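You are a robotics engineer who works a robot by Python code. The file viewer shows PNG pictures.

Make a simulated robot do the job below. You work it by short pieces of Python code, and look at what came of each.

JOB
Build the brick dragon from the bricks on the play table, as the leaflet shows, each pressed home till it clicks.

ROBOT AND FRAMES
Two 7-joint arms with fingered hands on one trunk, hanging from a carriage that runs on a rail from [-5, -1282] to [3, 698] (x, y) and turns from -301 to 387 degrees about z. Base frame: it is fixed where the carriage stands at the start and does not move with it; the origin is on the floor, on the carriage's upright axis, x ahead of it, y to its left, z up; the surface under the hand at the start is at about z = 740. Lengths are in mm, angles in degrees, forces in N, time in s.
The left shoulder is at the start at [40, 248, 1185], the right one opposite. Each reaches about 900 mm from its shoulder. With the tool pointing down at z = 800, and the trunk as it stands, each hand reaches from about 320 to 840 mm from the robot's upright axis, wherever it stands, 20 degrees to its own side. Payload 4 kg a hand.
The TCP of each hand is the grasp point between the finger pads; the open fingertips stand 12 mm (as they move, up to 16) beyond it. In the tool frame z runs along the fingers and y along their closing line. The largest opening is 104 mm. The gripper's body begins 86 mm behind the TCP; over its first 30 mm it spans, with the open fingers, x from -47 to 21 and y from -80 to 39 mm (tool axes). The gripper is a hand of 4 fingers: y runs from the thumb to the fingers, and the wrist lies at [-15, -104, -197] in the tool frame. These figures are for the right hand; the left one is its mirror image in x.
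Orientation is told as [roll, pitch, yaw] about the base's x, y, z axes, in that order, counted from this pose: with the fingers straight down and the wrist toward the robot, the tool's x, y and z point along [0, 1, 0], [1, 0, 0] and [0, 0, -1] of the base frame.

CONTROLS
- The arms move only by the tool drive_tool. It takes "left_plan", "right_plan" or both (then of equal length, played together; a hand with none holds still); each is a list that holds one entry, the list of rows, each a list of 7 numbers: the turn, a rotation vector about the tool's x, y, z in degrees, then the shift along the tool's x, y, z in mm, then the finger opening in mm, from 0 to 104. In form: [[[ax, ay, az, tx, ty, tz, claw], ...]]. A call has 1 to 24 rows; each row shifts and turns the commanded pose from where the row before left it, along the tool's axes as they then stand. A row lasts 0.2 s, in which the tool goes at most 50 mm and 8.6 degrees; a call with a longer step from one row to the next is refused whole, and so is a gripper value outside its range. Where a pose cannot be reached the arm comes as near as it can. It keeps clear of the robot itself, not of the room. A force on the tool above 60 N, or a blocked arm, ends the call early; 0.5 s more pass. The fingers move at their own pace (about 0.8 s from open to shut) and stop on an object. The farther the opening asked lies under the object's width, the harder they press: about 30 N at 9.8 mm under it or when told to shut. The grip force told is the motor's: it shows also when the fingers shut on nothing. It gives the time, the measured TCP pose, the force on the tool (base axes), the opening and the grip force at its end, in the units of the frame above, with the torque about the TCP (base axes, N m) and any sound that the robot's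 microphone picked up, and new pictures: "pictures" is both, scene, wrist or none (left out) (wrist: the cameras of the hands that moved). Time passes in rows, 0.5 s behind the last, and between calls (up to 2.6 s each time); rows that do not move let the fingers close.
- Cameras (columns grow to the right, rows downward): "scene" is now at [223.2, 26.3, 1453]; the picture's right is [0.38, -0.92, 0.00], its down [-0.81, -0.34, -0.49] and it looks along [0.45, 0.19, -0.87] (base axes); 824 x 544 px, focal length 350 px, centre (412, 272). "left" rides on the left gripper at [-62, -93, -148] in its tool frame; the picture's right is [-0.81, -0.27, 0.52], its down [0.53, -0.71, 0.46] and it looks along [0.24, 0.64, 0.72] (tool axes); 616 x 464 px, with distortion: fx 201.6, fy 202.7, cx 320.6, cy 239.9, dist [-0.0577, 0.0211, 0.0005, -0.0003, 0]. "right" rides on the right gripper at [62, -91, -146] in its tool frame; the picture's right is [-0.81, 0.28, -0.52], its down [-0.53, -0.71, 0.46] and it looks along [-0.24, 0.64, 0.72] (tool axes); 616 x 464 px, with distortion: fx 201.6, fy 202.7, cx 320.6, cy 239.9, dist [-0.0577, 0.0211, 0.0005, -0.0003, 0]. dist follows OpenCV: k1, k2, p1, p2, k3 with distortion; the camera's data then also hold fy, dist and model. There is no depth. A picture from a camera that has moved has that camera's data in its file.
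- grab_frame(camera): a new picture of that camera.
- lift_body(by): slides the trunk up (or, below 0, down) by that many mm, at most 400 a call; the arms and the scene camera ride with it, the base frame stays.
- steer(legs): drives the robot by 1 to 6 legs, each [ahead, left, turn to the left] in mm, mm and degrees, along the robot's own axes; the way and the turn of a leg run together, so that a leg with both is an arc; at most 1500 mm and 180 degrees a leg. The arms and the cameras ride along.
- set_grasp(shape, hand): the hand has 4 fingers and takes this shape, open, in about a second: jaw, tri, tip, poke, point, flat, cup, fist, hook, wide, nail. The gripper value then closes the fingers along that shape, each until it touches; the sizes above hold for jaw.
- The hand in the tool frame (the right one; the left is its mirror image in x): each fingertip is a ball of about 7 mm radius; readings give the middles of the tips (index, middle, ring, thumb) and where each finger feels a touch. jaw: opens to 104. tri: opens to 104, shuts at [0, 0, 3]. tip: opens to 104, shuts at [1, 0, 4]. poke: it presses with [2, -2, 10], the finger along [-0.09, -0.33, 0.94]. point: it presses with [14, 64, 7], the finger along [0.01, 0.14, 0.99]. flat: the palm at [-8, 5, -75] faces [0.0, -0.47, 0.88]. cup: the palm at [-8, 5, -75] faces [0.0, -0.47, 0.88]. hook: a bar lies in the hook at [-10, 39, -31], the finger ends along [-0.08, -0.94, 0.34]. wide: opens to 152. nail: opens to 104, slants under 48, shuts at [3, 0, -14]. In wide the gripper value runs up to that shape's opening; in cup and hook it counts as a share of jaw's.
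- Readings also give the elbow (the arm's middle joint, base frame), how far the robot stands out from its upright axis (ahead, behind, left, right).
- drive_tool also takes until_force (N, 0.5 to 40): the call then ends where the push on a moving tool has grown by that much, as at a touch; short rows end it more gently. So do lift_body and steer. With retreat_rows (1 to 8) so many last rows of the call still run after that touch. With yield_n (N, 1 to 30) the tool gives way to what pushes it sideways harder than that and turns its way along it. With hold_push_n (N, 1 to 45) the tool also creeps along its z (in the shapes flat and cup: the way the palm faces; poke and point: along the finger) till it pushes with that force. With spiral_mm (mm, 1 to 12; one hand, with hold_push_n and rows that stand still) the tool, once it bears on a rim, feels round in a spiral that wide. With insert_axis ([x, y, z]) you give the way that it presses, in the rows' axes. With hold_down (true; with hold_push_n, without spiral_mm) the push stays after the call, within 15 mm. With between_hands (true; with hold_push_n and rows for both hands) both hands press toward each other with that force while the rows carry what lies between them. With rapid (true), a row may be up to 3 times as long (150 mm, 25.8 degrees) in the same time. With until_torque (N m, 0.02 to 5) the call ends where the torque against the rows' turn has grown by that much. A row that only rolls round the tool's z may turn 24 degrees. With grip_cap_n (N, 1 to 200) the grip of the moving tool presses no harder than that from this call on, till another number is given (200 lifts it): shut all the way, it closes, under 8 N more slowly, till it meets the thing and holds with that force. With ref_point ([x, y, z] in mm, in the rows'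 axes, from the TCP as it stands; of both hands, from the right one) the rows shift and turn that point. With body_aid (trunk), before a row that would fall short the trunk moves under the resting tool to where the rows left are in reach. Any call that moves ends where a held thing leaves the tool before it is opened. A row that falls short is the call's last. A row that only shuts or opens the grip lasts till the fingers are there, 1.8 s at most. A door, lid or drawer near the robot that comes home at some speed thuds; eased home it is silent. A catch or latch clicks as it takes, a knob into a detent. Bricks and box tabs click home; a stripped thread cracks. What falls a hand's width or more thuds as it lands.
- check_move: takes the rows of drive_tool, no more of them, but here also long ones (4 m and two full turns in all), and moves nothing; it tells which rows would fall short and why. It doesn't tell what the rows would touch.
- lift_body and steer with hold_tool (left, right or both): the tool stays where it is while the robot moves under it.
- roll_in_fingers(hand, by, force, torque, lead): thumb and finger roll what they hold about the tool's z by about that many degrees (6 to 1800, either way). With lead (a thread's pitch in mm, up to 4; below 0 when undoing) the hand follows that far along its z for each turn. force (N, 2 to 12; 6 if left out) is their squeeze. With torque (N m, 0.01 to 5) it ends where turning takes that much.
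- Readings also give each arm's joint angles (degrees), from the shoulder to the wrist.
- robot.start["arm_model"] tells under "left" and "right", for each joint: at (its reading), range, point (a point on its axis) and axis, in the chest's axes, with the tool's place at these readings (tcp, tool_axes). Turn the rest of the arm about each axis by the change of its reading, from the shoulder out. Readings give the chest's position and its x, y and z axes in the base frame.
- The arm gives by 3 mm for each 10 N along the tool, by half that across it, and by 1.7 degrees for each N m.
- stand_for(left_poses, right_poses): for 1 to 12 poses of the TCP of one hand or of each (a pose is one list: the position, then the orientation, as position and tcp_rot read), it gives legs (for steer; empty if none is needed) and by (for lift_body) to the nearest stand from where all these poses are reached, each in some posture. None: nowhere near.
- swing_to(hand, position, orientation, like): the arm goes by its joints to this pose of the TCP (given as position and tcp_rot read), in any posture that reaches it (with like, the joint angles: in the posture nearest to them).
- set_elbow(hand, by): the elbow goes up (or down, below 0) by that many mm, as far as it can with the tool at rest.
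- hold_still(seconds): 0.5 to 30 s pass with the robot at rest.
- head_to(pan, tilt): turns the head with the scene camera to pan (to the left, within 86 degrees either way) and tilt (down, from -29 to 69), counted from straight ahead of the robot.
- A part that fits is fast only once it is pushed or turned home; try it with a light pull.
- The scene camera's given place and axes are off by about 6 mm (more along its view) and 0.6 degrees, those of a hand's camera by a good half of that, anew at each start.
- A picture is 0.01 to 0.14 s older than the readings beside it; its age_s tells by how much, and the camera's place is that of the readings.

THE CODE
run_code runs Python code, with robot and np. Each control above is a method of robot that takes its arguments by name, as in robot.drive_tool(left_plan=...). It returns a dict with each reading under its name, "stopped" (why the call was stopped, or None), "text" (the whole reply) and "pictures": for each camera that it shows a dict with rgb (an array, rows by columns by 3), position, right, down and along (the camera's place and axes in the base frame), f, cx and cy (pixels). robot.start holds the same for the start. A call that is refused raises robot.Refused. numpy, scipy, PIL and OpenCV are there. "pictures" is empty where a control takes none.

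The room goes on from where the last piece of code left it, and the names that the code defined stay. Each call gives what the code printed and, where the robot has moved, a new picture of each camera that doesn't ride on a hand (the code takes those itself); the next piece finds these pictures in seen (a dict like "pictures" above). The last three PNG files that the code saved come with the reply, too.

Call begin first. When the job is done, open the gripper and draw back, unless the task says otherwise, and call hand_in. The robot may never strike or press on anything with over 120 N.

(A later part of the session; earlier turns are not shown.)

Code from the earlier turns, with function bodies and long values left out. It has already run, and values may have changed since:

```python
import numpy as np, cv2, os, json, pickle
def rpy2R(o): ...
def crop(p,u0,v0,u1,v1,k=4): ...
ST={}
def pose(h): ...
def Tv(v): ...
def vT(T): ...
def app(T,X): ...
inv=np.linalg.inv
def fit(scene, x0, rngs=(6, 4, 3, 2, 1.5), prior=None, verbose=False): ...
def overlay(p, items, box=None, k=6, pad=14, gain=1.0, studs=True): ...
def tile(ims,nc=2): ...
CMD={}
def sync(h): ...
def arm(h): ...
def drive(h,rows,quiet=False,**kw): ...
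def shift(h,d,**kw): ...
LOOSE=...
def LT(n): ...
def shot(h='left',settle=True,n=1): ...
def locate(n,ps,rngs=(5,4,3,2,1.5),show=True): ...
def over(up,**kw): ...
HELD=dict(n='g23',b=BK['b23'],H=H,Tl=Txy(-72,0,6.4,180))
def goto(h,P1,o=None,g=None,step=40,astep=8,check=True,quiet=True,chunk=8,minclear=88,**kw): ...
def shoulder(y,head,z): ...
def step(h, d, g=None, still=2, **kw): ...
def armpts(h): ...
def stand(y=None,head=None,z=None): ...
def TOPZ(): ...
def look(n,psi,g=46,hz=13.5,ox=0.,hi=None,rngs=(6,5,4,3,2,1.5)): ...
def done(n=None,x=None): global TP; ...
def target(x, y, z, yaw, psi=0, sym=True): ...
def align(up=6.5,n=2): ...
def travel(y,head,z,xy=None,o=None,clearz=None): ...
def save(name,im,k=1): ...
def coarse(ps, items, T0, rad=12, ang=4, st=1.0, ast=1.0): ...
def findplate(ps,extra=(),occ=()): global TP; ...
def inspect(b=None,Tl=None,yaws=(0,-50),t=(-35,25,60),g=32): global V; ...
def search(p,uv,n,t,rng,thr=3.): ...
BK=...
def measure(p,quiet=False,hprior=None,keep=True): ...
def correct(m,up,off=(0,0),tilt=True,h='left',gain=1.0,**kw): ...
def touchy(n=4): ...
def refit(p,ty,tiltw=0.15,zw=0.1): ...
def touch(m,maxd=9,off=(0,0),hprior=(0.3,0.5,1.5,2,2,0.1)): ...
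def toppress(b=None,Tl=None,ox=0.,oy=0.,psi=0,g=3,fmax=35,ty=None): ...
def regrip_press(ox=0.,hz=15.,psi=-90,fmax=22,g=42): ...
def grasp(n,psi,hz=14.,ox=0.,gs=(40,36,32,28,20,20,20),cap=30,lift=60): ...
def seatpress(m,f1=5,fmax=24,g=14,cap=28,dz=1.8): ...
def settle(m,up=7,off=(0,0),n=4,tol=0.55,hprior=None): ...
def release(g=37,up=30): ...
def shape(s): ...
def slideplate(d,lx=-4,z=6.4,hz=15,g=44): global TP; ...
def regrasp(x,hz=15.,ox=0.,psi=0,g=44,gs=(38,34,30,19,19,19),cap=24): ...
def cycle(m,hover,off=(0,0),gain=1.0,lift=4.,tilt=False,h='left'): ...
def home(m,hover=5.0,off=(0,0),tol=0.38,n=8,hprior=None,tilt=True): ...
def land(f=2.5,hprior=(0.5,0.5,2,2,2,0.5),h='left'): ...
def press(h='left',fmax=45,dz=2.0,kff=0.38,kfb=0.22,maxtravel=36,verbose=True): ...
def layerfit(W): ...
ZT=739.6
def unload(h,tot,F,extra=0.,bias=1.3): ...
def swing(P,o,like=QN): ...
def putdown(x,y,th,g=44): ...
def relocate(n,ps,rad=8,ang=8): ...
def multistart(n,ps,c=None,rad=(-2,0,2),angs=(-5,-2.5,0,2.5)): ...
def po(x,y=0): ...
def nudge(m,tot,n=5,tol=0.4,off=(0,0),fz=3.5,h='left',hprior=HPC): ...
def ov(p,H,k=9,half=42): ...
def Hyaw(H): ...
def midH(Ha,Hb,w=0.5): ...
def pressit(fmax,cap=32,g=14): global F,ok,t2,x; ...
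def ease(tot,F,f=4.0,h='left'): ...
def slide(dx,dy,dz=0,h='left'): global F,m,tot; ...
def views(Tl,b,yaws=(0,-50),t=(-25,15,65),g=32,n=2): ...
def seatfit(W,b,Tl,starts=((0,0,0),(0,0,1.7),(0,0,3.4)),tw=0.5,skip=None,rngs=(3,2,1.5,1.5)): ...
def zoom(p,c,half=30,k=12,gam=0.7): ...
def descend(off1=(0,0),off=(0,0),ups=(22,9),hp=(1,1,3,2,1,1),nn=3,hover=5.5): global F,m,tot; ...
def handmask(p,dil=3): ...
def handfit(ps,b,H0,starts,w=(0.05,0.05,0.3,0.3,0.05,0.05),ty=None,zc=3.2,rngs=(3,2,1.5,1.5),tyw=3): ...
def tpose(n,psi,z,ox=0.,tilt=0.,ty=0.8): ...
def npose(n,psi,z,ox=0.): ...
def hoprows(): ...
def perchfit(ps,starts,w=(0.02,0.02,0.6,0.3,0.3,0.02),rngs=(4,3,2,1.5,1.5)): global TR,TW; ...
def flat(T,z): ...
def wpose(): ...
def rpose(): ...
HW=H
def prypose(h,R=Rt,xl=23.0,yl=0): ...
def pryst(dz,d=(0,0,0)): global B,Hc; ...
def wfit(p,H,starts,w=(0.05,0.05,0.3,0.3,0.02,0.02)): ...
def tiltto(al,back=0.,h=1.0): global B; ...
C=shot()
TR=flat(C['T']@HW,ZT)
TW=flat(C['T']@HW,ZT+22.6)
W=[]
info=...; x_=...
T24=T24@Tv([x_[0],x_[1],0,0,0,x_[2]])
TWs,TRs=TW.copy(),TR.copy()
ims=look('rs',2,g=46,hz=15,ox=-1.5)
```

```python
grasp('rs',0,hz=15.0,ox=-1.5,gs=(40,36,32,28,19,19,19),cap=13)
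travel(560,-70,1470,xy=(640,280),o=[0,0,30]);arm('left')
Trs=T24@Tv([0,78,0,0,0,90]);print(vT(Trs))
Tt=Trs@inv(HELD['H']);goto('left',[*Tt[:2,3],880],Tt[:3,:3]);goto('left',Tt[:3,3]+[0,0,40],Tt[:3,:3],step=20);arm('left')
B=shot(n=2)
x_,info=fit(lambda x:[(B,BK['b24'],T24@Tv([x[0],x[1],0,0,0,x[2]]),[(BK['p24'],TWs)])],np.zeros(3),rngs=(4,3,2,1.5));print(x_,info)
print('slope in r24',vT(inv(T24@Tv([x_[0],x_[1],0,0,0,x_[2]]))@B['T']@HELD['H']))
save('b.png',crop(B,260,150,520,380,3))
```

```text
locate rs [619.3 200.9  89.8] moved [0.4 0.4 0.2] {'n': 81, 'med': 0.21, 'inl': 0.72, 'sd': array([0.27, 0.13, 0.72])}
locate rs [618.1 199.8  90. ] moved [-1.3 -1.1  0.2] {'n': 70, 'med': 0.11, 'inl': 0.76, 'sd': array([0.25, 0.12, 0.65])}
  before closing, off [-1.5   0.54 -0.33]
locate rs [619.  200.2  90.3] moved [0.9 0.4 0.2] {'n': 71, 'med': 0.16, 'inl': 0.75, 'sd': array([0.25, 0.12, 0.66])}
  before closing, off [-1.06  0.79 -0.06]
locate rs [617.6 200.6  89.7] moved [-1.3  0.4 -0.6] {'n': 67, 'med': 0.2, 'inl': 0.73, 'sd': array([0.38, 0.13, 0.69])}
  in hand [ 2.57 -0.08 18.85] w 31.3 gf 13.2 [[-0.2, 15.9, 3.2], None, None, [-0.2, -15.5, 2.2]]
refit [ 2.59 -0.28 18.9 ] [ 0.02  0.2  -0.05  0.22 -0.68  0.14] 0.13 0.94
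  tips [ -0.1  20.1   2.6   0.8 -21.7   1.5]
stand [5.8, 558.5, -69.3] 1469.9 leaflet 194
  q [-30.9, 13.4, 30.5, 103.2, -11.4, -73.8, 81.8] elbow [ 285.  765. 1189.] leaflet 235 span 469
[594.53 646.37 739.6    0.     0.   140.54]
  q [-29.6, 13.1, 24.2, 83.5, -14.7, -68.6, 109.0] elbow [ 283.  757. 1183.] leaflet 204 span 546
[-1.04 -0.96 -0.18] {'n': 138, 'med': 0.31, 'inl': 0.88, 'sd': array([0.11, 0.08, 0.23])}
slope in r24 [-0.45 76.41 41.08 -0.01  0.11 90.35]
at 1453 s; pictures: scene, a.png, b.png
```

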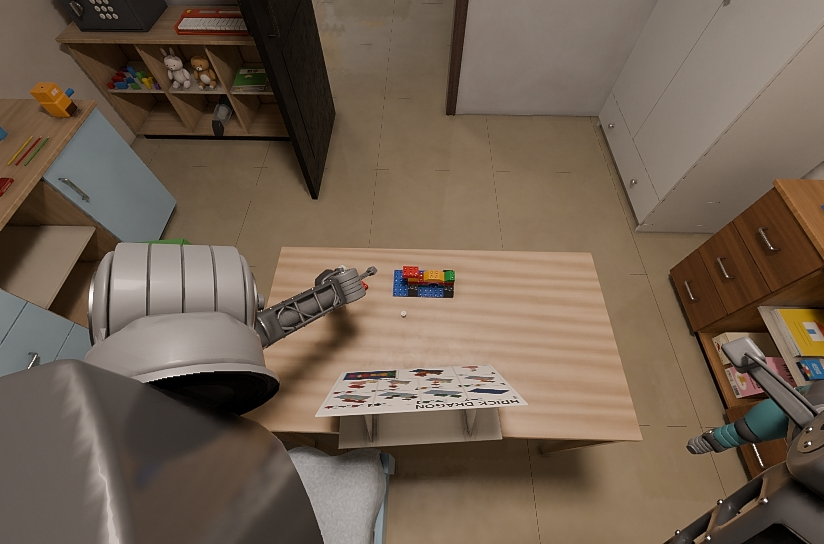

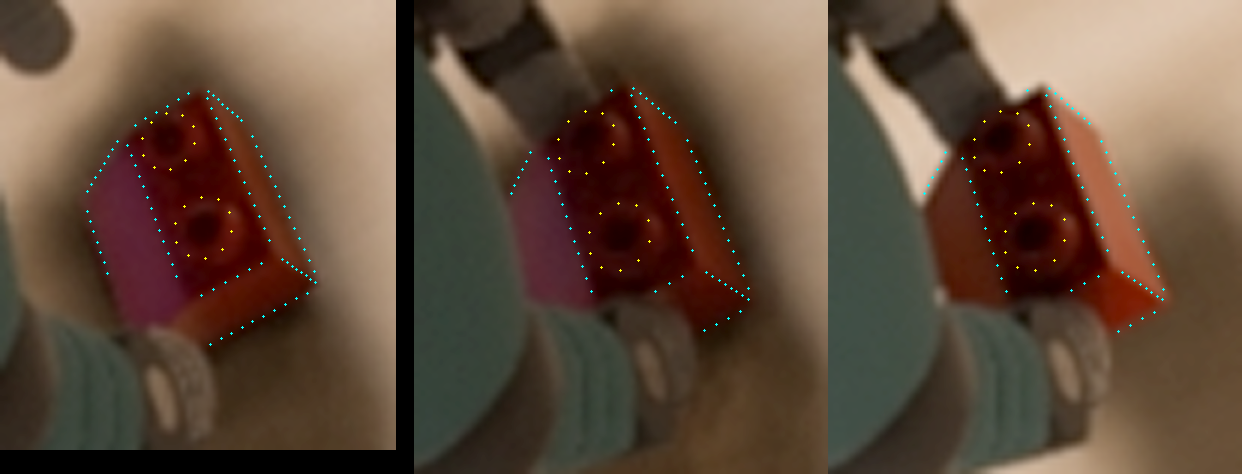

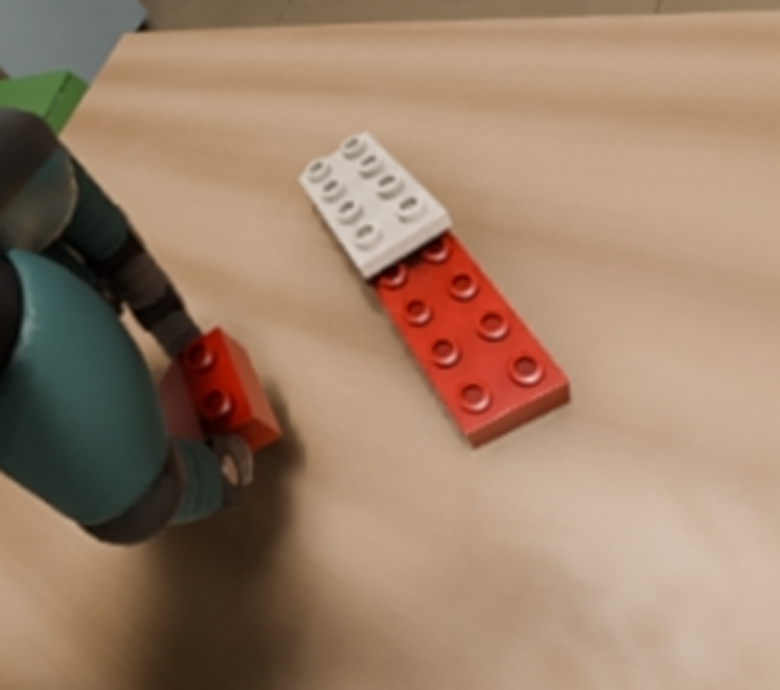

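```python
Trs=T24@Tv([0,77.5,0,0,0,90]);putdown(Trs[0,3],Trs[1,3],vT(Trs)[5]);HELD.clear()
R=rpy2R([0,0,50.5]);goto('left',app(T24,np.array([0,45,10.]))-R@np.array([-40,15,75.]),R,g=44);B=shot(n=2)
ims=locate('rs',[B])
x_,info=fit(lambda x:[(B,BK['b24'],T24@Tv([x[0],x[1],0,0,0,x[2]]),[(BK['p24'],TWs)])],np.zeros(3),rngs=(4,3,2,1.5));print(x_,info)
T24b=T24@Tv([x_[0],x_[1],0,0,0,x_[2]]);REL=inv(T24b)@LT('rs');print('slope in r24',vT(REL))
shape('tri')
TW,TR=TWs.copy(),TRs.copy()
R=rpy2R([0,0,-38]);goto('left',TW[:3,3]-R@np.array([-25,15,65.]),R,g=48);W=[shot(n=2)];arm('left')
ims+=perchfit(W,[(0,0,0,0,0,0)],w=(0.02,0.02,1,0.5,0.3,0.02),rngs=(3,2,1.5))
save('a.png',tile(ims))
```

```text
left P [596.2, 645.2, 758.6] o [-0.7, 0.0, 50.1] F [0.4, 0.2, 1.5] M [-0.02, -0.01, -0.03] w 29.7 gf 12.5 stop stopped in row 10 (left hand): the force on the tool changed by as much as was asked; the commanded pose now lies on the row's line, as far along as the tool got
    | left_touch: [[0.2, 15.6, 3.7], -, -, [0.0, -16.8, 3.5]]
    | stopped in row 10 (left hand): the force on the tool changed by as much as was asked; the commanded pose now lies on the row's line, as far along as the tool got
  down at [-0.7   0.46  0.07]
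  open: F [-0.4, 0.4, 0.6] None
locate rs [593.7 645.  139.8] moved [-1.2 -1.  -0.8] {'n': 109, 'med': 0.09, 'inl': 0.93, 'sd': array([0.14, 0.14, 0.59])}
[-1.8   0.02 -0.36] {'n': 135, 'med': 0.3, 'inl': 0.76, 'sd': array([0.13, 0.11, 0.3 ])}
slope in r24 [-0.29 77.78  0.    0.    0.   89.58]
  q [-49.4, 49.0, 7.2, 67.2, -5.8, 4.0, 78.1] elbow [ 432.  824. 1310.] leaflet 338 span 597
[-0.39  0.88 -0.22 -0.2   4.16 -2.21 -1.01  0.99  0.42] 0.13 0.93 [0.27 0.37 0.63 0.79 0.78 0.52 0.39 0.21 1.24]
plate [686.85 637.73 761.7   -7.61  13.47  51.16] on perch [ 0.3  -0.9  22.1  -0.9  14.93 -0.52]
at 1469 s; pictures: scene, a.png
```

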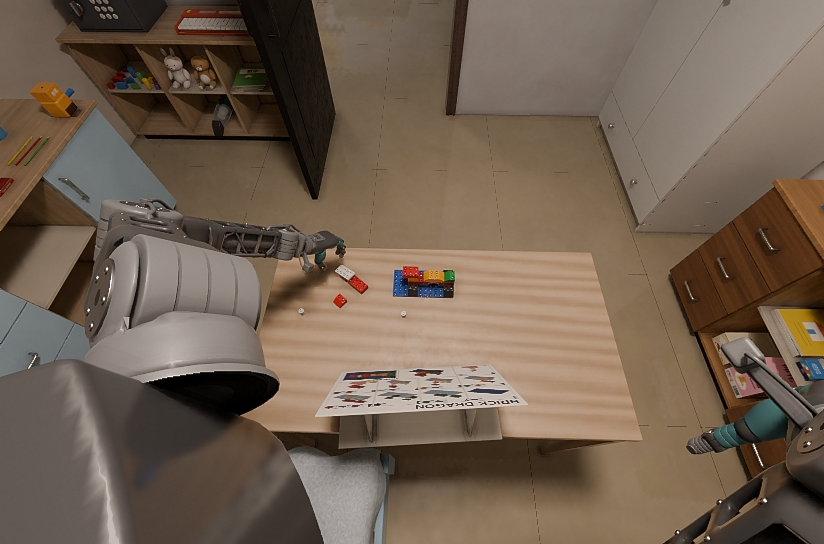

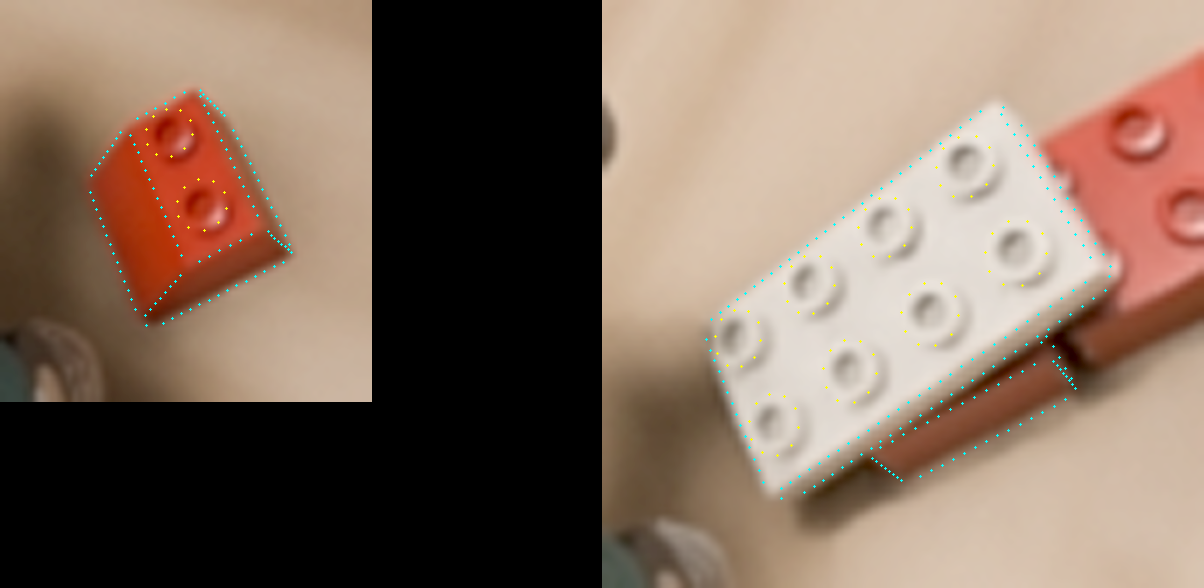

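```python
def rpose():
    c=0.5*(TR[:3,3]+TW[:3,3]);a=np.degrees(np.arctan2(TW[1,0],TW[0,0]));R=rpy2R([0,0,a-90]);P=c-R[:,1]*0.8-R[:,0]*0.0;P[2]=ZT+14.5;return P,R
P,R=rpose();goto('left',P+[0,0,60],R,g=48);goto('left',P+[0,0,36],R,step=8)
B=shot(n=2);ims=perchfit([B],[(0,0,0,0,0,0)],w=(0.02,0.02,3,1,0.5,0.02),rngs=(3,2,1.5))
e=rpose()[0]-B['T'][:3,3];print(e);step('left',e*[0.7,0.7,0],still=1)
r=shift('left',[0,0,e[2]+1],step=5,until_force=3,check=False);assert not r['stopped']
for i in range(2):
    C=shot();e=rpose()[0]-C['T'][:3,3];print('off',e)
    if abs(e[2])<0.8 and np.hypot(*e[:2])<1.3: break
    step('left',e*0.7,still=1)
r=drive('left',[[0,0,0,0,0,0,g] for g in (42,38,34,28,16,16,16)],grip_cap_n=24)
D=shot(n=2);H0=inv(D['T'])@TW;print(H0[:3,3]);zb=D['T'][2,3]-ZT
r=shift('left',[0,0,40],step=5,check=False)
E=shot(n=2);ty=touchy(2);HW=handfit([E],BK['p24'],H0,[(dx,d,0,0,0,0) for d in (-1,1) for dx in (-1.5,0,1.5)],w=(0.05,0.05,0.5,0.4,0.1,0.05),ty=ty);print(HW[:3,3],ST['left_touch'],zb)
Rg=rpy2R([0,0,vT(T24)[5]]);Pg=app(T24b,np.array([0,39,0.]))-Rg@np.array([HW[0,3],HW[1,3],0]);Pg[2]=ZT+zb
goto('left',Pg+[0,0,42],Rg,step=20);goto('left',Pg+[0,0,20],Rg,step=8);arm('left')
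B=shot(n=2)
x_,info=fit(lambda x:[(B,BK['b24'],T24b@Tv([x[0],x[1],0,0,0,x[2]]),[(BK['p24'],B['T']@HW)])],np.zeros(3),rngs=(4,3,2,1.5));print(x_,info)
T24b=T24b@Tv([x_[0],x_[1],0,0,0,x_[2]]);print('plate in r24',vT(inv(T24b)@B['T']@HW))
save('a.png',tile([overlay(E,[(BK['p24'],E['T']@HW,[])],gain=1.5,k=6),overlay(B,[(BK['p24'],B['T']@HW,[]),(BK['b24'],T24b,[(BK['p24'],B['T']@HW)])],gain=1.5,k=6)]))
```

```text
[ 0.99 -0.77 -0.02  0.19 -0.09  0.42  0.95 -0.79 -0.12] 0.11 0.93 [0.4  0.22 0.23 0.55 1.08 0.71 0.52 0.22 1.28]
plate [688.05 637.99 761.44  -7.35  13.5   51.56] on perch [ 0.29 -0.9  21.84 -0.68 14.84 -0.  ]
[  0.07  -0.32 -35.17]
off [ 1.23 -0.03 -3.01]
off [-0.87 -0.83  0.67]
left P [688.0, 639.4, 753.0] o [0.0, 0.1, -38.3] F [0.3, 0.2, -0.7] M [-0.02, 0.0, -0.02] w 28.5 gf 24.5 stop None
    | left_mean force: [0.02, 0.08, 0.09]
    | left_touch: [[-8.3, 17.7, 3.6], [9.1, 18.3, 2.5], -, [-1.1, -13.4, 1.4]]
    | right_mean force: [-0.04, 0.17, 0.09]
[-1.04  1.07 -8.01]
[ 0.11 -1.6   0.71  0.23 -2.26  1.66] 0.11 0.98 63 [0.39 0.23 0.52 0.88 1.31 0.77]
[ 0.11 -1.6   0.7   0.22 -2.25  1.66] 0.11 0.97 63 [0.39 0.23 0.52 0.88 1.31 0.77]
[ 0.13 -1.6   0.71  0.21 -2.32  1.7 ] 0.11 0.97 63 [0.38 0.23 0.51 0.87 1.28 0.76]
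[ 2.63 -1.45 -3.21 -1.32 -4.97  0.7 ] 0.14 0.8 51 [0.64 0.25 0.83 1.42 2.23 1.17]
[-0.75  2.66 -8.69] [[-8.2, 17.3, 4.2], [8.8, 18.0, 2.9], None, [-0.3, -12.6, 2.2]] 13.827362550856833
  q [-21.9, 17.0, 20.7, 72.3, -14.4, -66.7, 110.5] elbow [ 317.  725. 1174.] leaflet 209 span 582
[ 0.8  -0.54  0.38] {'n': 139, 'med': 0.15, 'inl': 0.96, 'sd': array([0.11, 0.07, 0.18])}
plate in r24 [ -0.07  39.5   42.93 -10.22   9.45  91.27]
at 1486 s; pictures: scene, a.png
```

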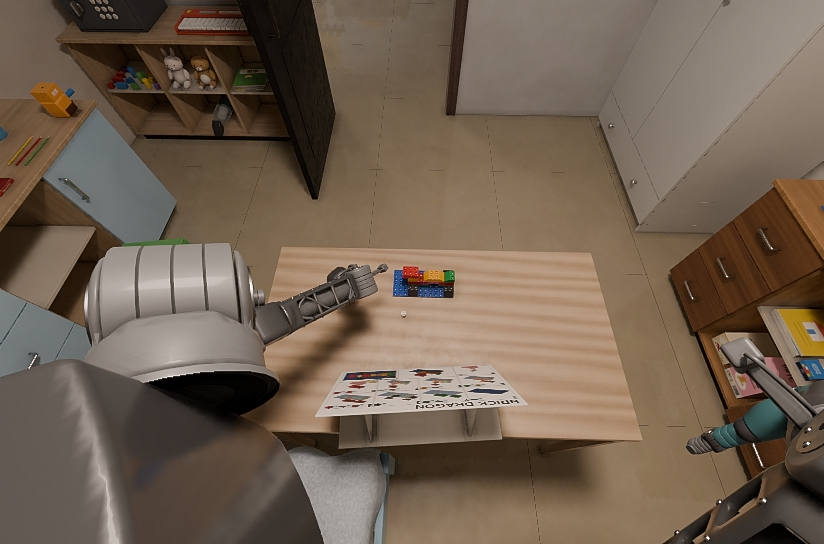

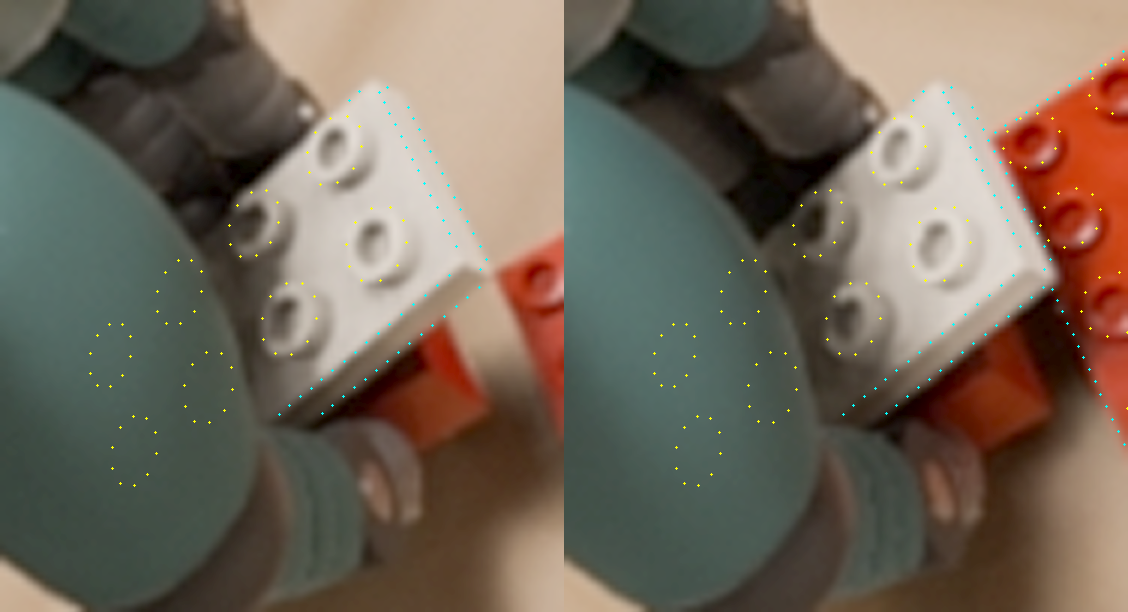

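```python
ims=[]
step('left',np.array([0,0,-8.]),still=1)
for i in range(14):
    F,r=step('left',np.array([0,0,-1.3]));B=shot();h_=B['T'][2,3]-ZT-zb
    print('F',F.round(1),'brick over table',round(h_,1),'xy',vT(inv(T24b)@B['T']@HW)[:2]);ims.append(crop(B,300,225,420,335,3))
    if F[2]>2.2 and h_<2.5 or F[2]>6 or h_<-1: break
B=shot(n=2)
H1=wfit(B,HW@Tv([0,0,0,0,-12.5,0]),[(dx,0,dz,0,0,0) for dx in (-1,1) for dz in (0,1)]);print('plate in r24',vT(inv(T24b)@B['T']@H1))
save('a.png',tile(ims[-10:],5));save('b.png',overlay(B,[(BK['p24'],B['T']@H1,[]),(BK['b24'],T24b,[(BK['p24'],B['T']@H1)])],gain=1.5,k=6))
```

```text
F [-0.2 -0.2 -0.4] brick over table 10.8 xy [ 0.63 39.62]
F [-0.2 -0.  -0.1] brick over table 9.9 xy [-0.34 39.32]
F [-0.1 -0.1 -0.2] brick over table 8.0 xy [ 0.83 38.61]
F [-0.4 -0.3 -0. ] brick over table 7.6 xy [ 1.07 38.29]
F [0.1 0.  0.3] brick over table 6.6 xy [ 0.67 39.12]
F [-0.4  0.4  0.6] brick over table 5.1 xy [ 0.69 38.44]
F [ 0.  -0.1  0.6] brick over table 3.9 xy [ 0.73 39.89]
F [0.  0.2 0.8] brick over table 2.4 xy [ 0.51 40.28]
F [-1.2 -0.   2.8] brick over table 1.1 xy [ 0.91 39.5 ]
[ 0.43 -0.86 -1.17 -0.51 -0.06 -1.57] 0.11 0.92 64 [0.37 1.09 1.7  1.2  1.73 0.92]
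[ 0.44 -0.86 -1.16 -0.51 -0.1  -1.55] 0.11 0.92 64 [0.37 1.09 1.7  1.2  1.73 0.92]
[ 0.32 -0.72 -0.86 -0.69 -2.06 -0.42] 0.15 0.87 63 [0.36 1.1  1.7  1.23 2.01 1.08]
[ 0.31 -0.75 -0.93 -0.64 -1.66 -0.67] 0.16 0.86 63 [0.38 1.11 1.71 1.24 2.07 1.11]
plate in r24 [ 1.76 39.95 22.47 -0.58 -0.67 90.21]
at 1498 s; pictures: scene, a.png, b.png
```

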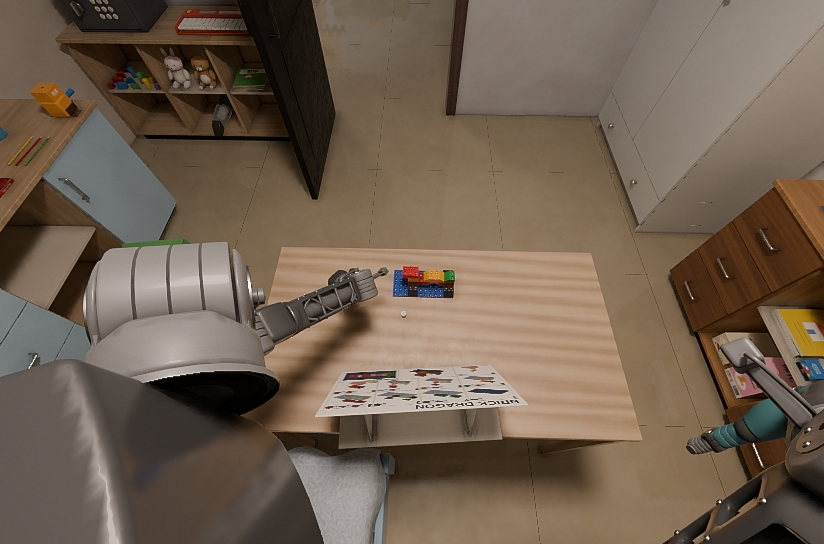

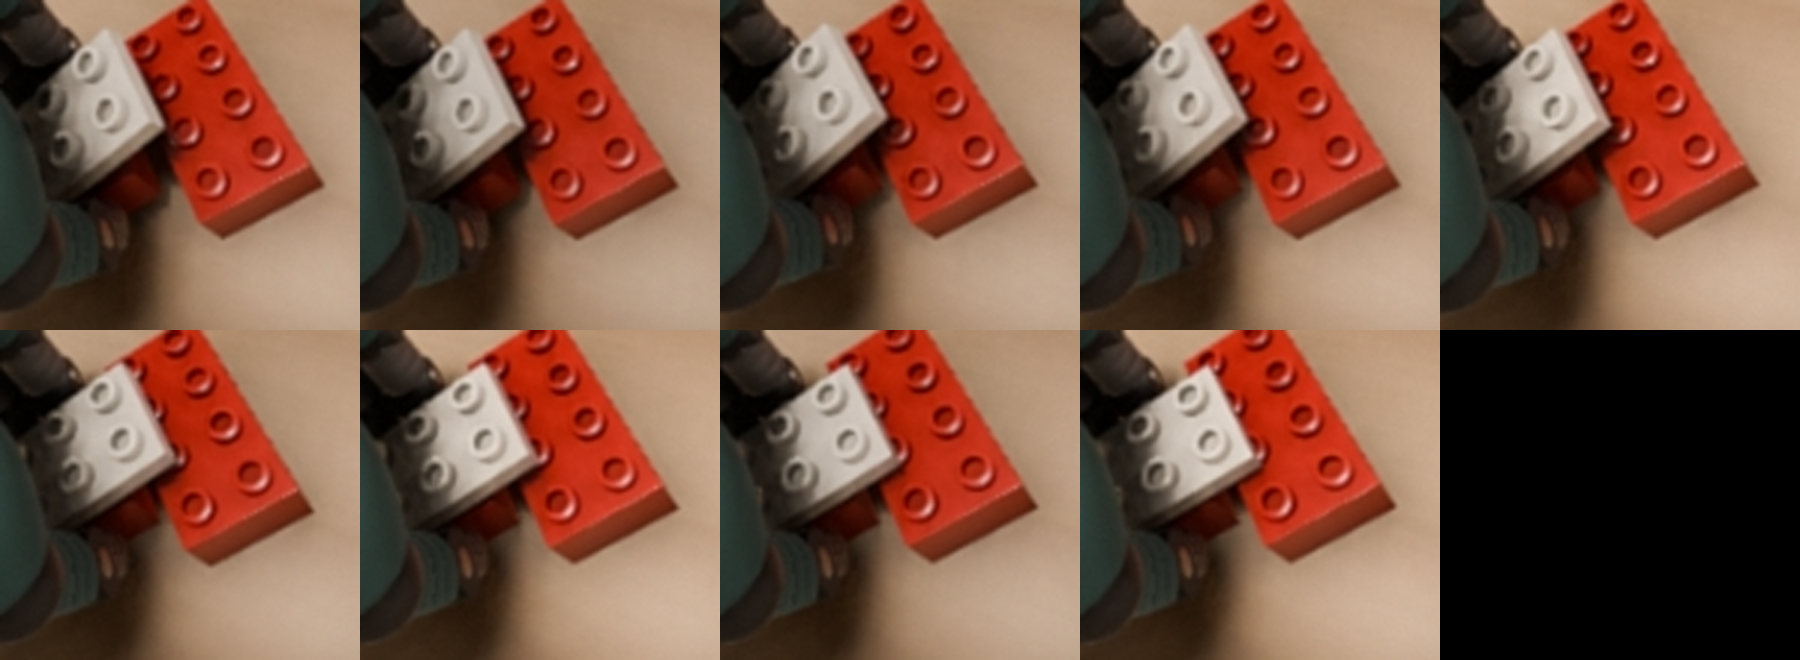

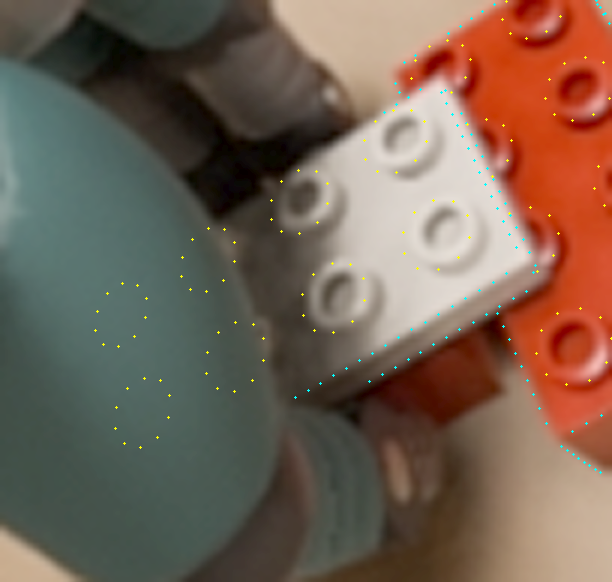

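```python
for i in range(3):
    F,r=step('left',np.array([0,0,-0.9]));B=shot();print('F',F.round(1),'brick over table',round(B['T'][2,3]-ZT-zb,1))
    if F[2]>5: break
F,r=step('left',np.array([0,0,1.0]));print(F)
B=shot(n=2);H1=wfit(B,H1,[(0,0,0,0,0,0)],w=(0.05,0.05,1,0.5,0.3,0.05));print('plate in r24',vT(inv(T24b)@B['T']@H1))
for i in range(4):
    F,r=step('left',1.1*T24b[:3,1]+[0,0,np.clip(0.3*(F[2]-2.5),-0.5,0.5)]);print(F.round(1))
B2=shot(n=2);H2=wfit(B2,H1,[(dx,0,0,0,0,0) for dx in (0,-2,-4)],w=(0.02,0.05,1,0.5,0.3,0.05));print('plate in r24',vT(inv(T24b)@B2['T']@H2),'in hand',vT(inv(H1)@H2))
save('a.png',tile([overlay(q,[(BK['p24'],q['T']@h_,[]),(BK['b24'],T24b,[(BK['p24'],q['T']@h_)])],gain=1.5,k=6) for q,h_ in((B,H1),(B2,H2))]))
```

```text
F [-0.6 -0.2  1.7] brick over table 0.9
F [-1.2 -0.3  2.9] brick over table 0.7
F [-2.2 -0.5  5.7] brick over table 0.4
[-1.89  0.38  6.2 ]
[ 0.32 -0.58 -0.01 -0.23 -0.17 -0.11] 0.22 0.62 69 [0.37 0.48 0.67 0.91 1.63 1.01]
plate in r24 [ 2.   40.64 21.32 -0.85 -0.74 90.12]
[-0.3 -1.   2.7]
[ 0.7 -0.3  2.5]
[-0.3 -0.1  1.2]
[ 0.9 -0.2  1.8]
[-5.79  0.99  0.02 -0.89  0.71 -0.73] 0.11 0.86 63 [0.27 0.52 0.67 1.01 1.34 0.79]
[-1.95  1.02  0.06 -0.96  0.01 -0.1 ] 0.25 0.71 52 [0.38 0.55 0.68 1.09 1.74 1.05]
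[-0.61  1.09  0.   -0.58 -0.02 -0.15] 0.32 0.63 52 [0.38 0.56 0.69 1.13 1.74 1.11]
plate in r24 [ 1.56 38.57 21.63 -2.06 -0.72 89.33] in hand [-5.79  0.99  0.02 -0.89  0.71 -0.73]
at 1507 s; pictures: scene, a.png
```

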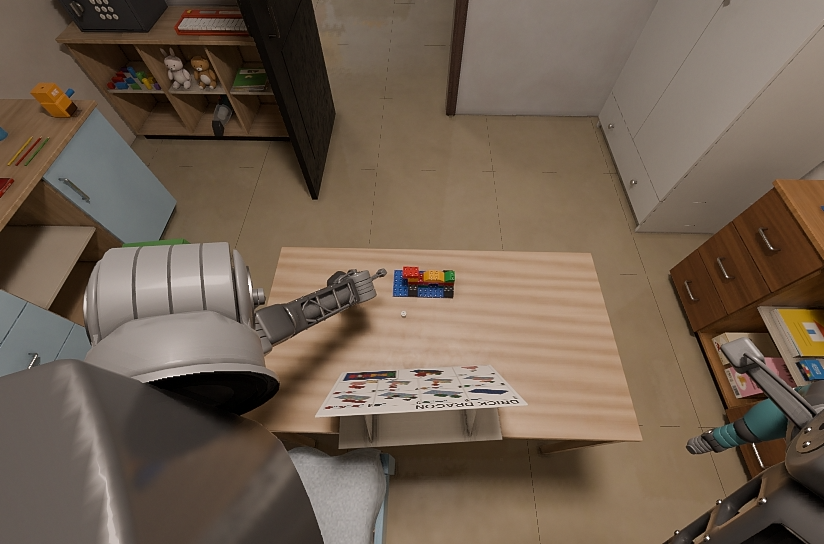

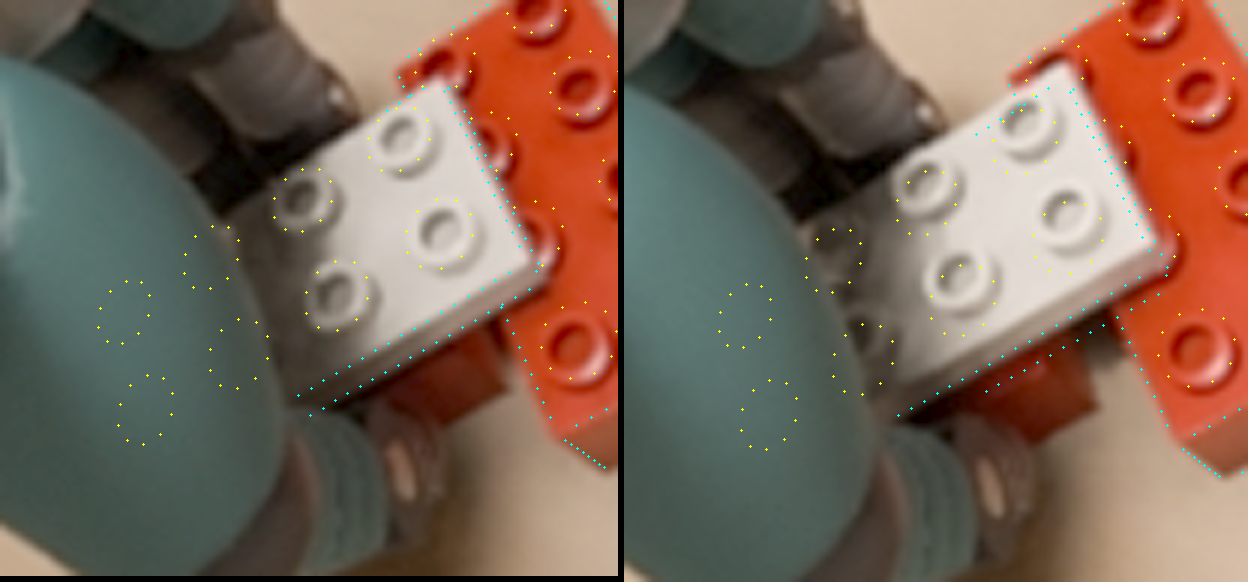

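```python
TW=flat(B2['T']@H2,ZT+22.8);TR=flat(B2['T']@HW,ZT)
drive('left',[[0,0,0,0,0,0,g] for g in (28,34,40,46,46)],quiet=True);sync('left');shift('left',[0,0,50],step=9,check=False)
W=[]
for a,t in ((50,(-25,15,60)),(0,(-25,15,60))):
    R=rpy2R([0,0,a]);goto('left',TW[:3,3]-R@np.array(t,float),R,g=44);W.append(shot(n=2))
Trs=LT('rs');
def allfit(ps,starts,w=(0.02,0.02,1.0,0.5,0.5,0.02),rngs=(3,2,1.5,1.5)):
    global TW,TR,T24b,Trs
    pl=lambda T,v:T@Tv([v[0],v[1],0,0,0,v[2]])
    def sc(x):
        A=[(BK['p24'],TW@Tv(x[:6])),(BK['b22'],pl(TR,x[6:9])),(BK['b24'],pl(T24b,x[9:12])),(BK['slope'],pl(Trs,x[12:15]))]
        return [(p,b,T,[a for j,a in enumerate(A) if j!=k]) for p in ps for k,(b,T) in enumerate(A)]
    res=[]
    for s in starts:
        x,info=fit(sc,np.r_[s,np.zeros(9)].astype(float),rngs=rngs,prior=lambda x:np.r_[x[:6]*w,x[6:]*0.2]);res.append((info['med']-info['inl'],x,info))
    res.sort(key=lambda r:r[0]);x,info=res[0][1:];print(x,info['med'],info['inl'])
    S=sc(x);TW,TR,T24b,Trs=[s[2] for s in S[:4]];print('plate',vT(TW),'in r24',vT(inv(T24b)@TW),'brick in plate',vT(inv(TW)@TR))
    return [overlay(p,[s[1:] for s in S[4*i:4*i+4]],gain=1.4,k=6) for i,p in enumerate(ps)]
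ims=allfit(W,[(dx,dy,0,0,0,0) for dx in (-1.5,1.5) for dy in (-2,0.5)])
save('a.png',tile(ims))
```

```text
[-0.39 -1.41  0.66  0.23 -0.    0.32  0.89  0.7  -1.23 -0.13  1.43  0.06  0.21 -1.15 -0.8 ] 0.26 0.87
plate [626.93 622.23 763.06   0.1    0.28 140.2 ] in r24 [ 3.14 36.74 23.46  0.18  0.18 89.58] brick in plate [  6.28   2.53 -23.47  -0.23   0.     0.84]
at 1514 s; pictures: scene, a.png
```

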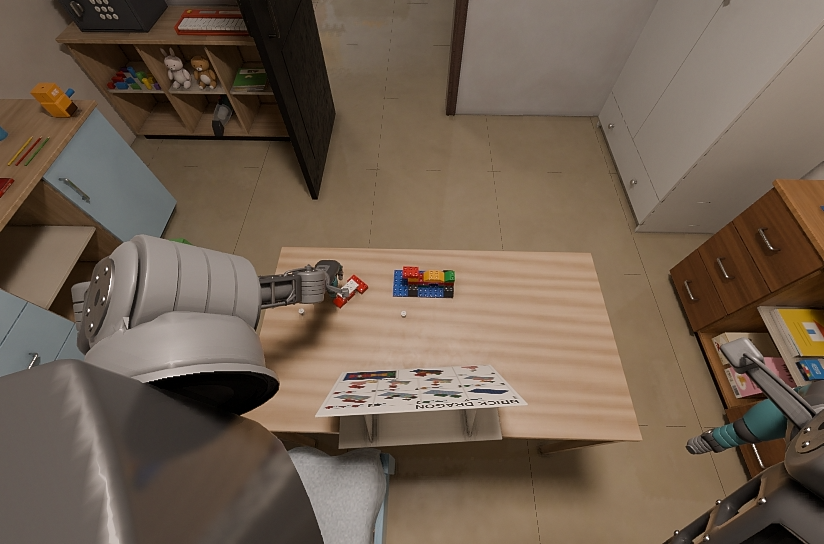

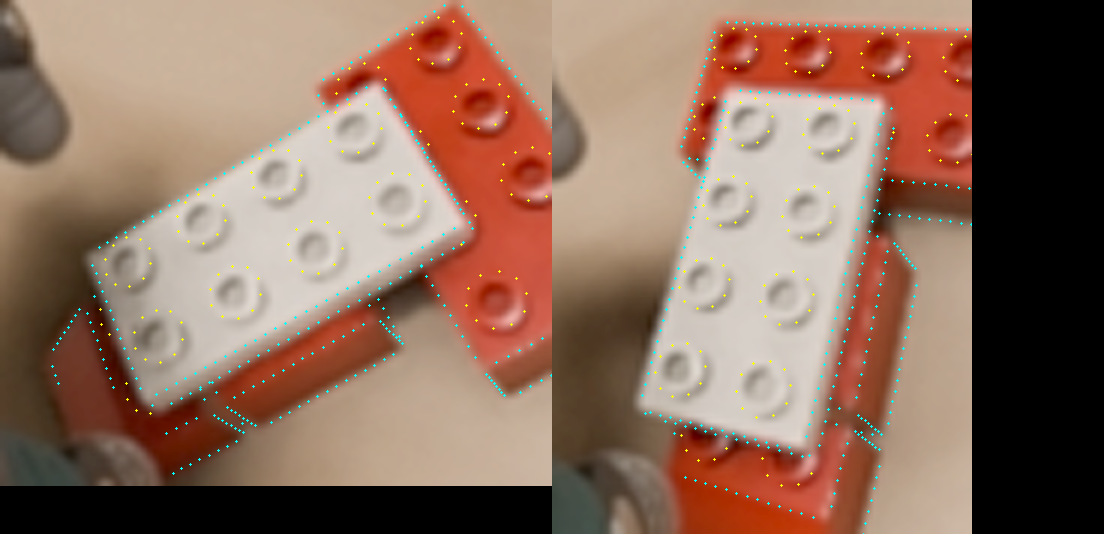

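```python
TW=flat(TW,ZT+22.8)
def wpose():
    a=np.degrees(np.arctan2(TW[1,0],TW[0,0]));R=rpy2R([0,0,a-90]);P=app(TW,np.array([-2.5,0,0.]))-R[:,1]*0.8;P[2]=ZT+29.1;return P,R
P,R=wpose();goto('left',P+[0,0,40],R,g=42);goto('left',P+[0,0,18],R,step=8)
B=shot(n=2);ims=allfit([B],[(0,0,0,0,0,0)],w=(0.02,0.02,3,1,1,0.02));TW=flat(TW,ZT+22.8)
e=wpose()[0]-B['T'][:3,3];print(e);step('left',e*[0.7,0.7,0],still=1)
r=shift('left',[0,0,e[2]+0.5],step=5,until_force=2,check=False);assert not r['stopped']
for i in range(4):
    C=shot();e=wpose()[0]-C['T'][:3,3];print('off',e)
    if abs(e[2])<0.7 and np.hypot(*e[:2])<1.3: break
    step('left',e*0.55,still=1)
r=drive('left',[[0,0,0,0,0,0,g] for g in (39,36,32,28,19,19,19)],grip_cap_n=14)
D=shot(n=2);H0=inv(D['T'])@TW;print(H0[:3,3])
r=shift('left',[0,0,9],step=3,check=False);r=shift('left',[0,0,26],step=9,check=False)
E=shot(n=3);ty=touchy(3);H=handfit([E],BK['p24'],H0,[(dx,d,0,0,0,0) for d in (-1,1) for dx in (-1.5,0,1.5)],w=(0.05,0.05,0.5,0.4,0.3,0.05),ty=ty,rngs=(2,1.5,1.5));print(np.round(H,3),ST['left_touch'])
save('a.png',tile([overlay(q,[(BK['p24'],q['T']@h_,[]),(BK['b22'],TR,[(BK['p24'],q['T']@h_)]),(BK['b24'],T24b,[(BK['p24'],q['T']@h_)])],gain=1.5,k=6) for q,h_ in((D,H0),(E,H))]))
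```

```text
[ 0.69 -0.79  0.01 -0.07  0.11 -0.15 -1.27 -0.22  0.68  0.44 -1.01  0.21  2.49  0.81  0.76] 0.13 0.9
plate [626.9  623.27 762.41  -0.17  -0.04 140.05] in r24 [ 3.64 38.42 22.81 -0.15  0.04 89.22] brick in plate [  4.36   3.21 -22.8    0.07  -0.12   1.68]
[  0.03   1.78 -18.65]
off [-0.52  0.73 -0.08]
left P [629.4, 620.4, 768.0] o [0.2, -0.1, 50.2] F [0.3, -0.3, -0.2] M [0.0, 0.01, -0.02] w 29.1 gf 14.4 stop None
    | left_mean force: [-0.01, -0.07, -0.3]
    | left_touch: [[-8.1, 16.6, 3.8], [8.4, 17.2, 3.1], -, [-0.3, -15.6, 3.3]]
    | right_mean force: [-0.12, -0.03, -0.07]
[3.27 1.03 6.4 ]
[-1.7  -0.47  0.19 -0.06 -0.56  0.2 ] 0.12 0.98 55 [0.27 0.24 0.74 0.94 1.53 0.83]
[-1.71 -0.47  0.16 -0.06 -0.51  0.23] 0.12 0.98 55 [0.27 0.24 0.74 0.94 1.53 0.83]
[-1.71 -0.47  0.18 -0.04 -0.51  0.19] 0.12 0.98 55 [0.27 0.24 0.74 0.94 1.53 0.83]
[-1.11 -0.46  0.07 -0.2  -0.67  0.51] 0.16 0.88 43 [0.33 0.24 0.81 1.01 1.86 1.07]
[[ 1.   -0.   -0.01  1.57]
 [-0.   -1.    0.    1.49]
 [-0.01 -0.   -1.    6.2 ]
 [ 0.    0.    0.    1.  ]] [[-8.9, 17.3, 4.1], [8.7, 16.9, 3.5], None, [-0.8, -13.9, 3.2]]
at 1526 s; pictures: scene, a.png
```

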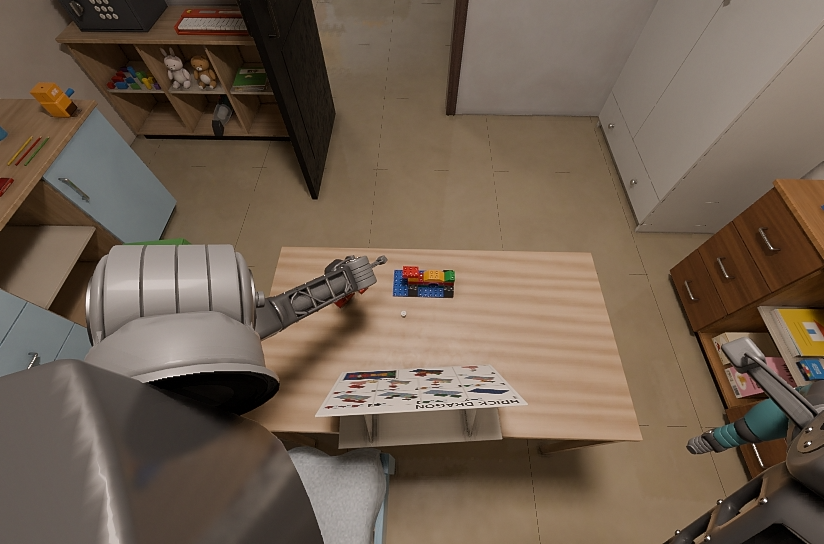

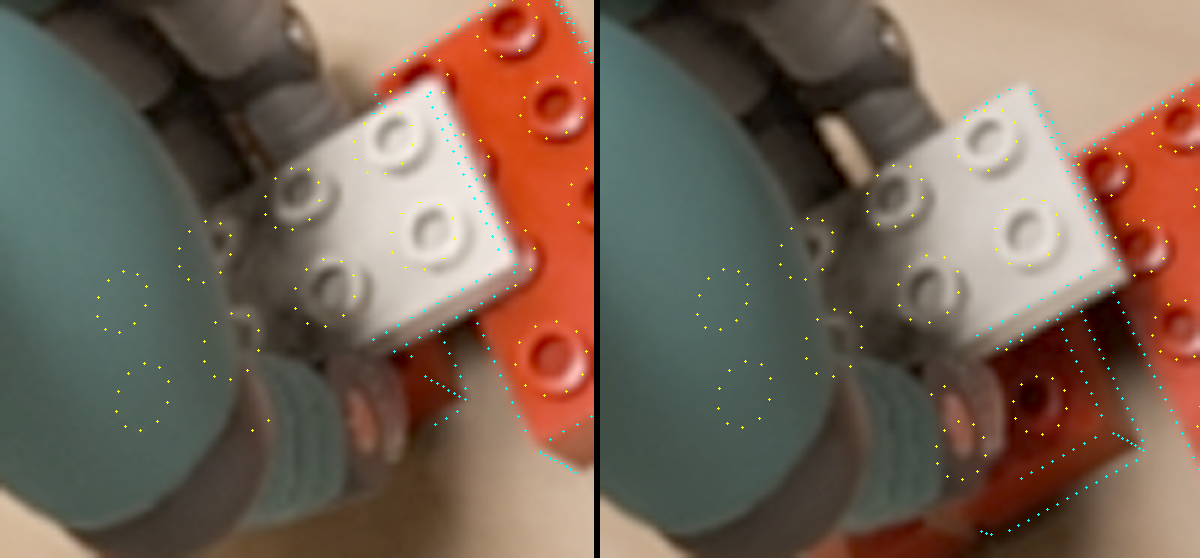

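```python
LOOSE['r22b']=['b22',TR[0,3],TR[1,3],vT(TR)[5]];LOOSE['r24'][1:]=[T24b[0,3],T24b[1,3],vT(T24b)[5]];LOOSE['rs'][1:]=[Trs[0,3],Trs[1,3],vT(Trs)[5]]
HELD.clear();HELD.update(n='wp',b=BK['p24'],H=H,was=['p24',0,0,0])
goto('left',[*CMD['left'][0][:2],900],step=25)
goto('left',[650,520,900],[0,0,0],step=25);arm('left')
target(48,0,83.2,0,psi=0)
over(40); arm('left')
p=shot(n=3)
findplate([p],occ=[(HELD['b'],p['T']@HELD['H'])])
m=measure(p)
save('a.png',m['im'])
print(np.round(HELD['H'],3),np.round(m['H'],3),touchy(3),ST['left_touch'])
```

```text
q [-38.6, 32.8, 16.8, 100.5, -0.3, -56.4, 79.0] elbow [ 370.  806. 1242.] leaflet 296 span 480
hand at seat [-0.32 -0.01 -0.67]
  q [-19.9, 32.1, 6.7, 87.0, -3.8, -57.8, 78.4] elbow [ 391.  728. 1203.] leaflet 274 span 533
plate moved [ 0.24  0.6  -0.06] now [664.25 387.69  89.32] 0.28 0.7
in hand change [ 0.26 -0.43  0.01 -0.    0.01 -0.14] 55 0.09 0.98
plate [-0.11 -0.03 -0.63  0.23 -0.    0.01] 1047 0.24 0.74 [0.07 0.08 0.19 0.07 0.08 0.05]
brick from its seat (own axes) [ 0.49 -0.69 39.49 -0.05  0.08  0.1 ] tips x [-9.6 -0.7]
[[ 1.   -0.   -0.01  1.57]
 [-0.   -1.    0.    1.49]
 [-0.01 -0.   -1.    6.2 ]
 [ 0.    0.    0.    1.  ]] [[ 1.    0.   -0.01  1.82]
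 [ 0.   -1.    0.    1.92]
 [-0.01 -0.   -1.    6.19]
 [ 0.    0.    0.    1.  ]] 1.7750000000000004 [[-9.3, 16.6, 3.5], [9.5, 18.6, 3.9], None, [-0.7, -14.3, 3.2]]
at 1532 s; pictures: scene, a.png
```

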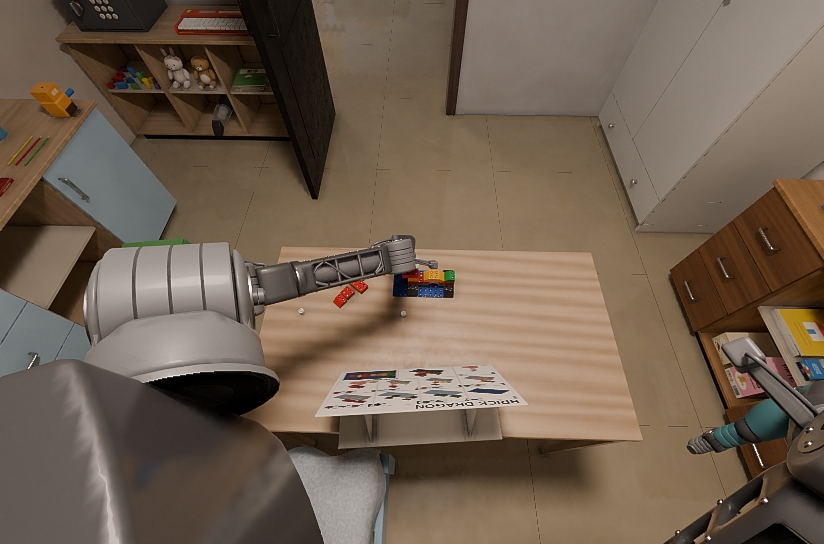

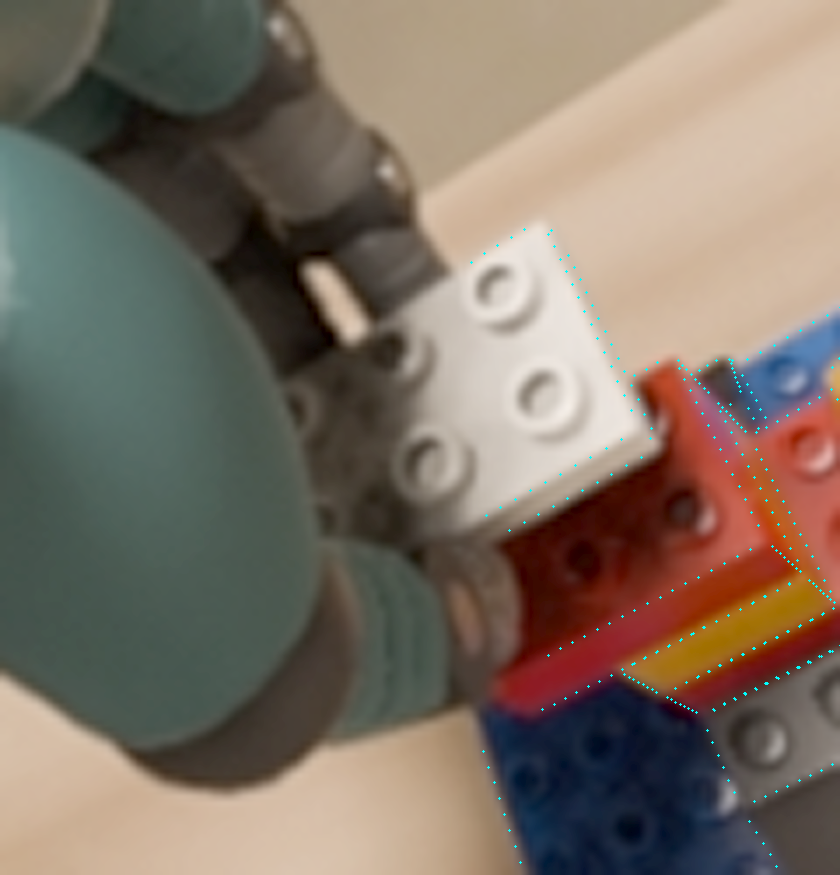

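```python
HELD['H']=midH(HELD['H'],m['H'],0.6)
descend(hp=(2,2,3,3,3,2))
```

```text
brick from its seat (own axes) [ 0.41 -0.55 39.51 -0.04  0.09  0.17] tips x [-9.6 -0.7]
brick from its seat (own axes) [-0.27  0.81 22.59 -0.12  0.05 -0.34] tips x [-9.6  0.1]
brick from its seat (own axes) [ 0.71  0.38  8.41 -0.05  0.03  0.16] tips x [-9.6  0.1]
brick from its seat (own axes) [ 1.09 -0.61  5.   -0.09 -0.01  0.17] tips x [-9.6  0.1]
brick from its seat (own axes) [-0.62 -0.44  6.9  -0.07  0.03  0.14] tips x [-9.6  0.1]
brick from its seat (own axes) [ 0.66  0.48  5.21 -0.01  0.01  0.15] tips x [-8.1  0.1]
brick from its seat (own axes) [-1.44 -0.09  6.1  -0.04  0.02  0.14] tips x [-8.1  0.1]
brick from its seat (own axes) [ 0.8  -0.07  5.15 -0.06  0.05  0.11] tips x [-8.1  0.1]
brick from its seat (own axes) [-0.56  0.3   5.53 -0.05 -0.03  0.16] tips x [-8.1  0.1]
  landed after -4.8 [-1.2  1.2  4.9]
in hand change [ 0.54  0.6  -0.1  -0.04 -0.03 -0.27] 55 0.33 0.84
plate [-0.74  0.06 -0.67  0.23 -0.01  0.06] 998 0.28 0.72 [0.07 0.08 0.16 0.07 0.07 0.05]
brick from its seat (own axes) [ 0.83  0.95  2.88 -0.22 -0.05 -0.05] tips x [-8.9  0. ]
brick from its seat (own axes) [ 0.12 -0.85  2.36 -0.07 -0.08  0.16] tips x [-8.8  0.4]
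    F [0.  1.4 3.7] plate [-0.79  0.13  0.11]
brick from its seat (own axes) [ 0.05 -0.88  2.28 -0.05 -0.09  0.14] tips x [-8.8 -1.5]
    F [0.3 0.5 2.4] plate [-0.85  0.22  0.15]
brick from its seat (own axes) [ 0.05 -0.86  2.26 -0.06 -0.1   0.11] tips x [-8.8 -1.5]
    F [0.9 0.2 2.3] plate [-0.87  0.3   0.16]
[0.94 0.22 2.34]
at 1554 s; pictures: scene, b.png
```

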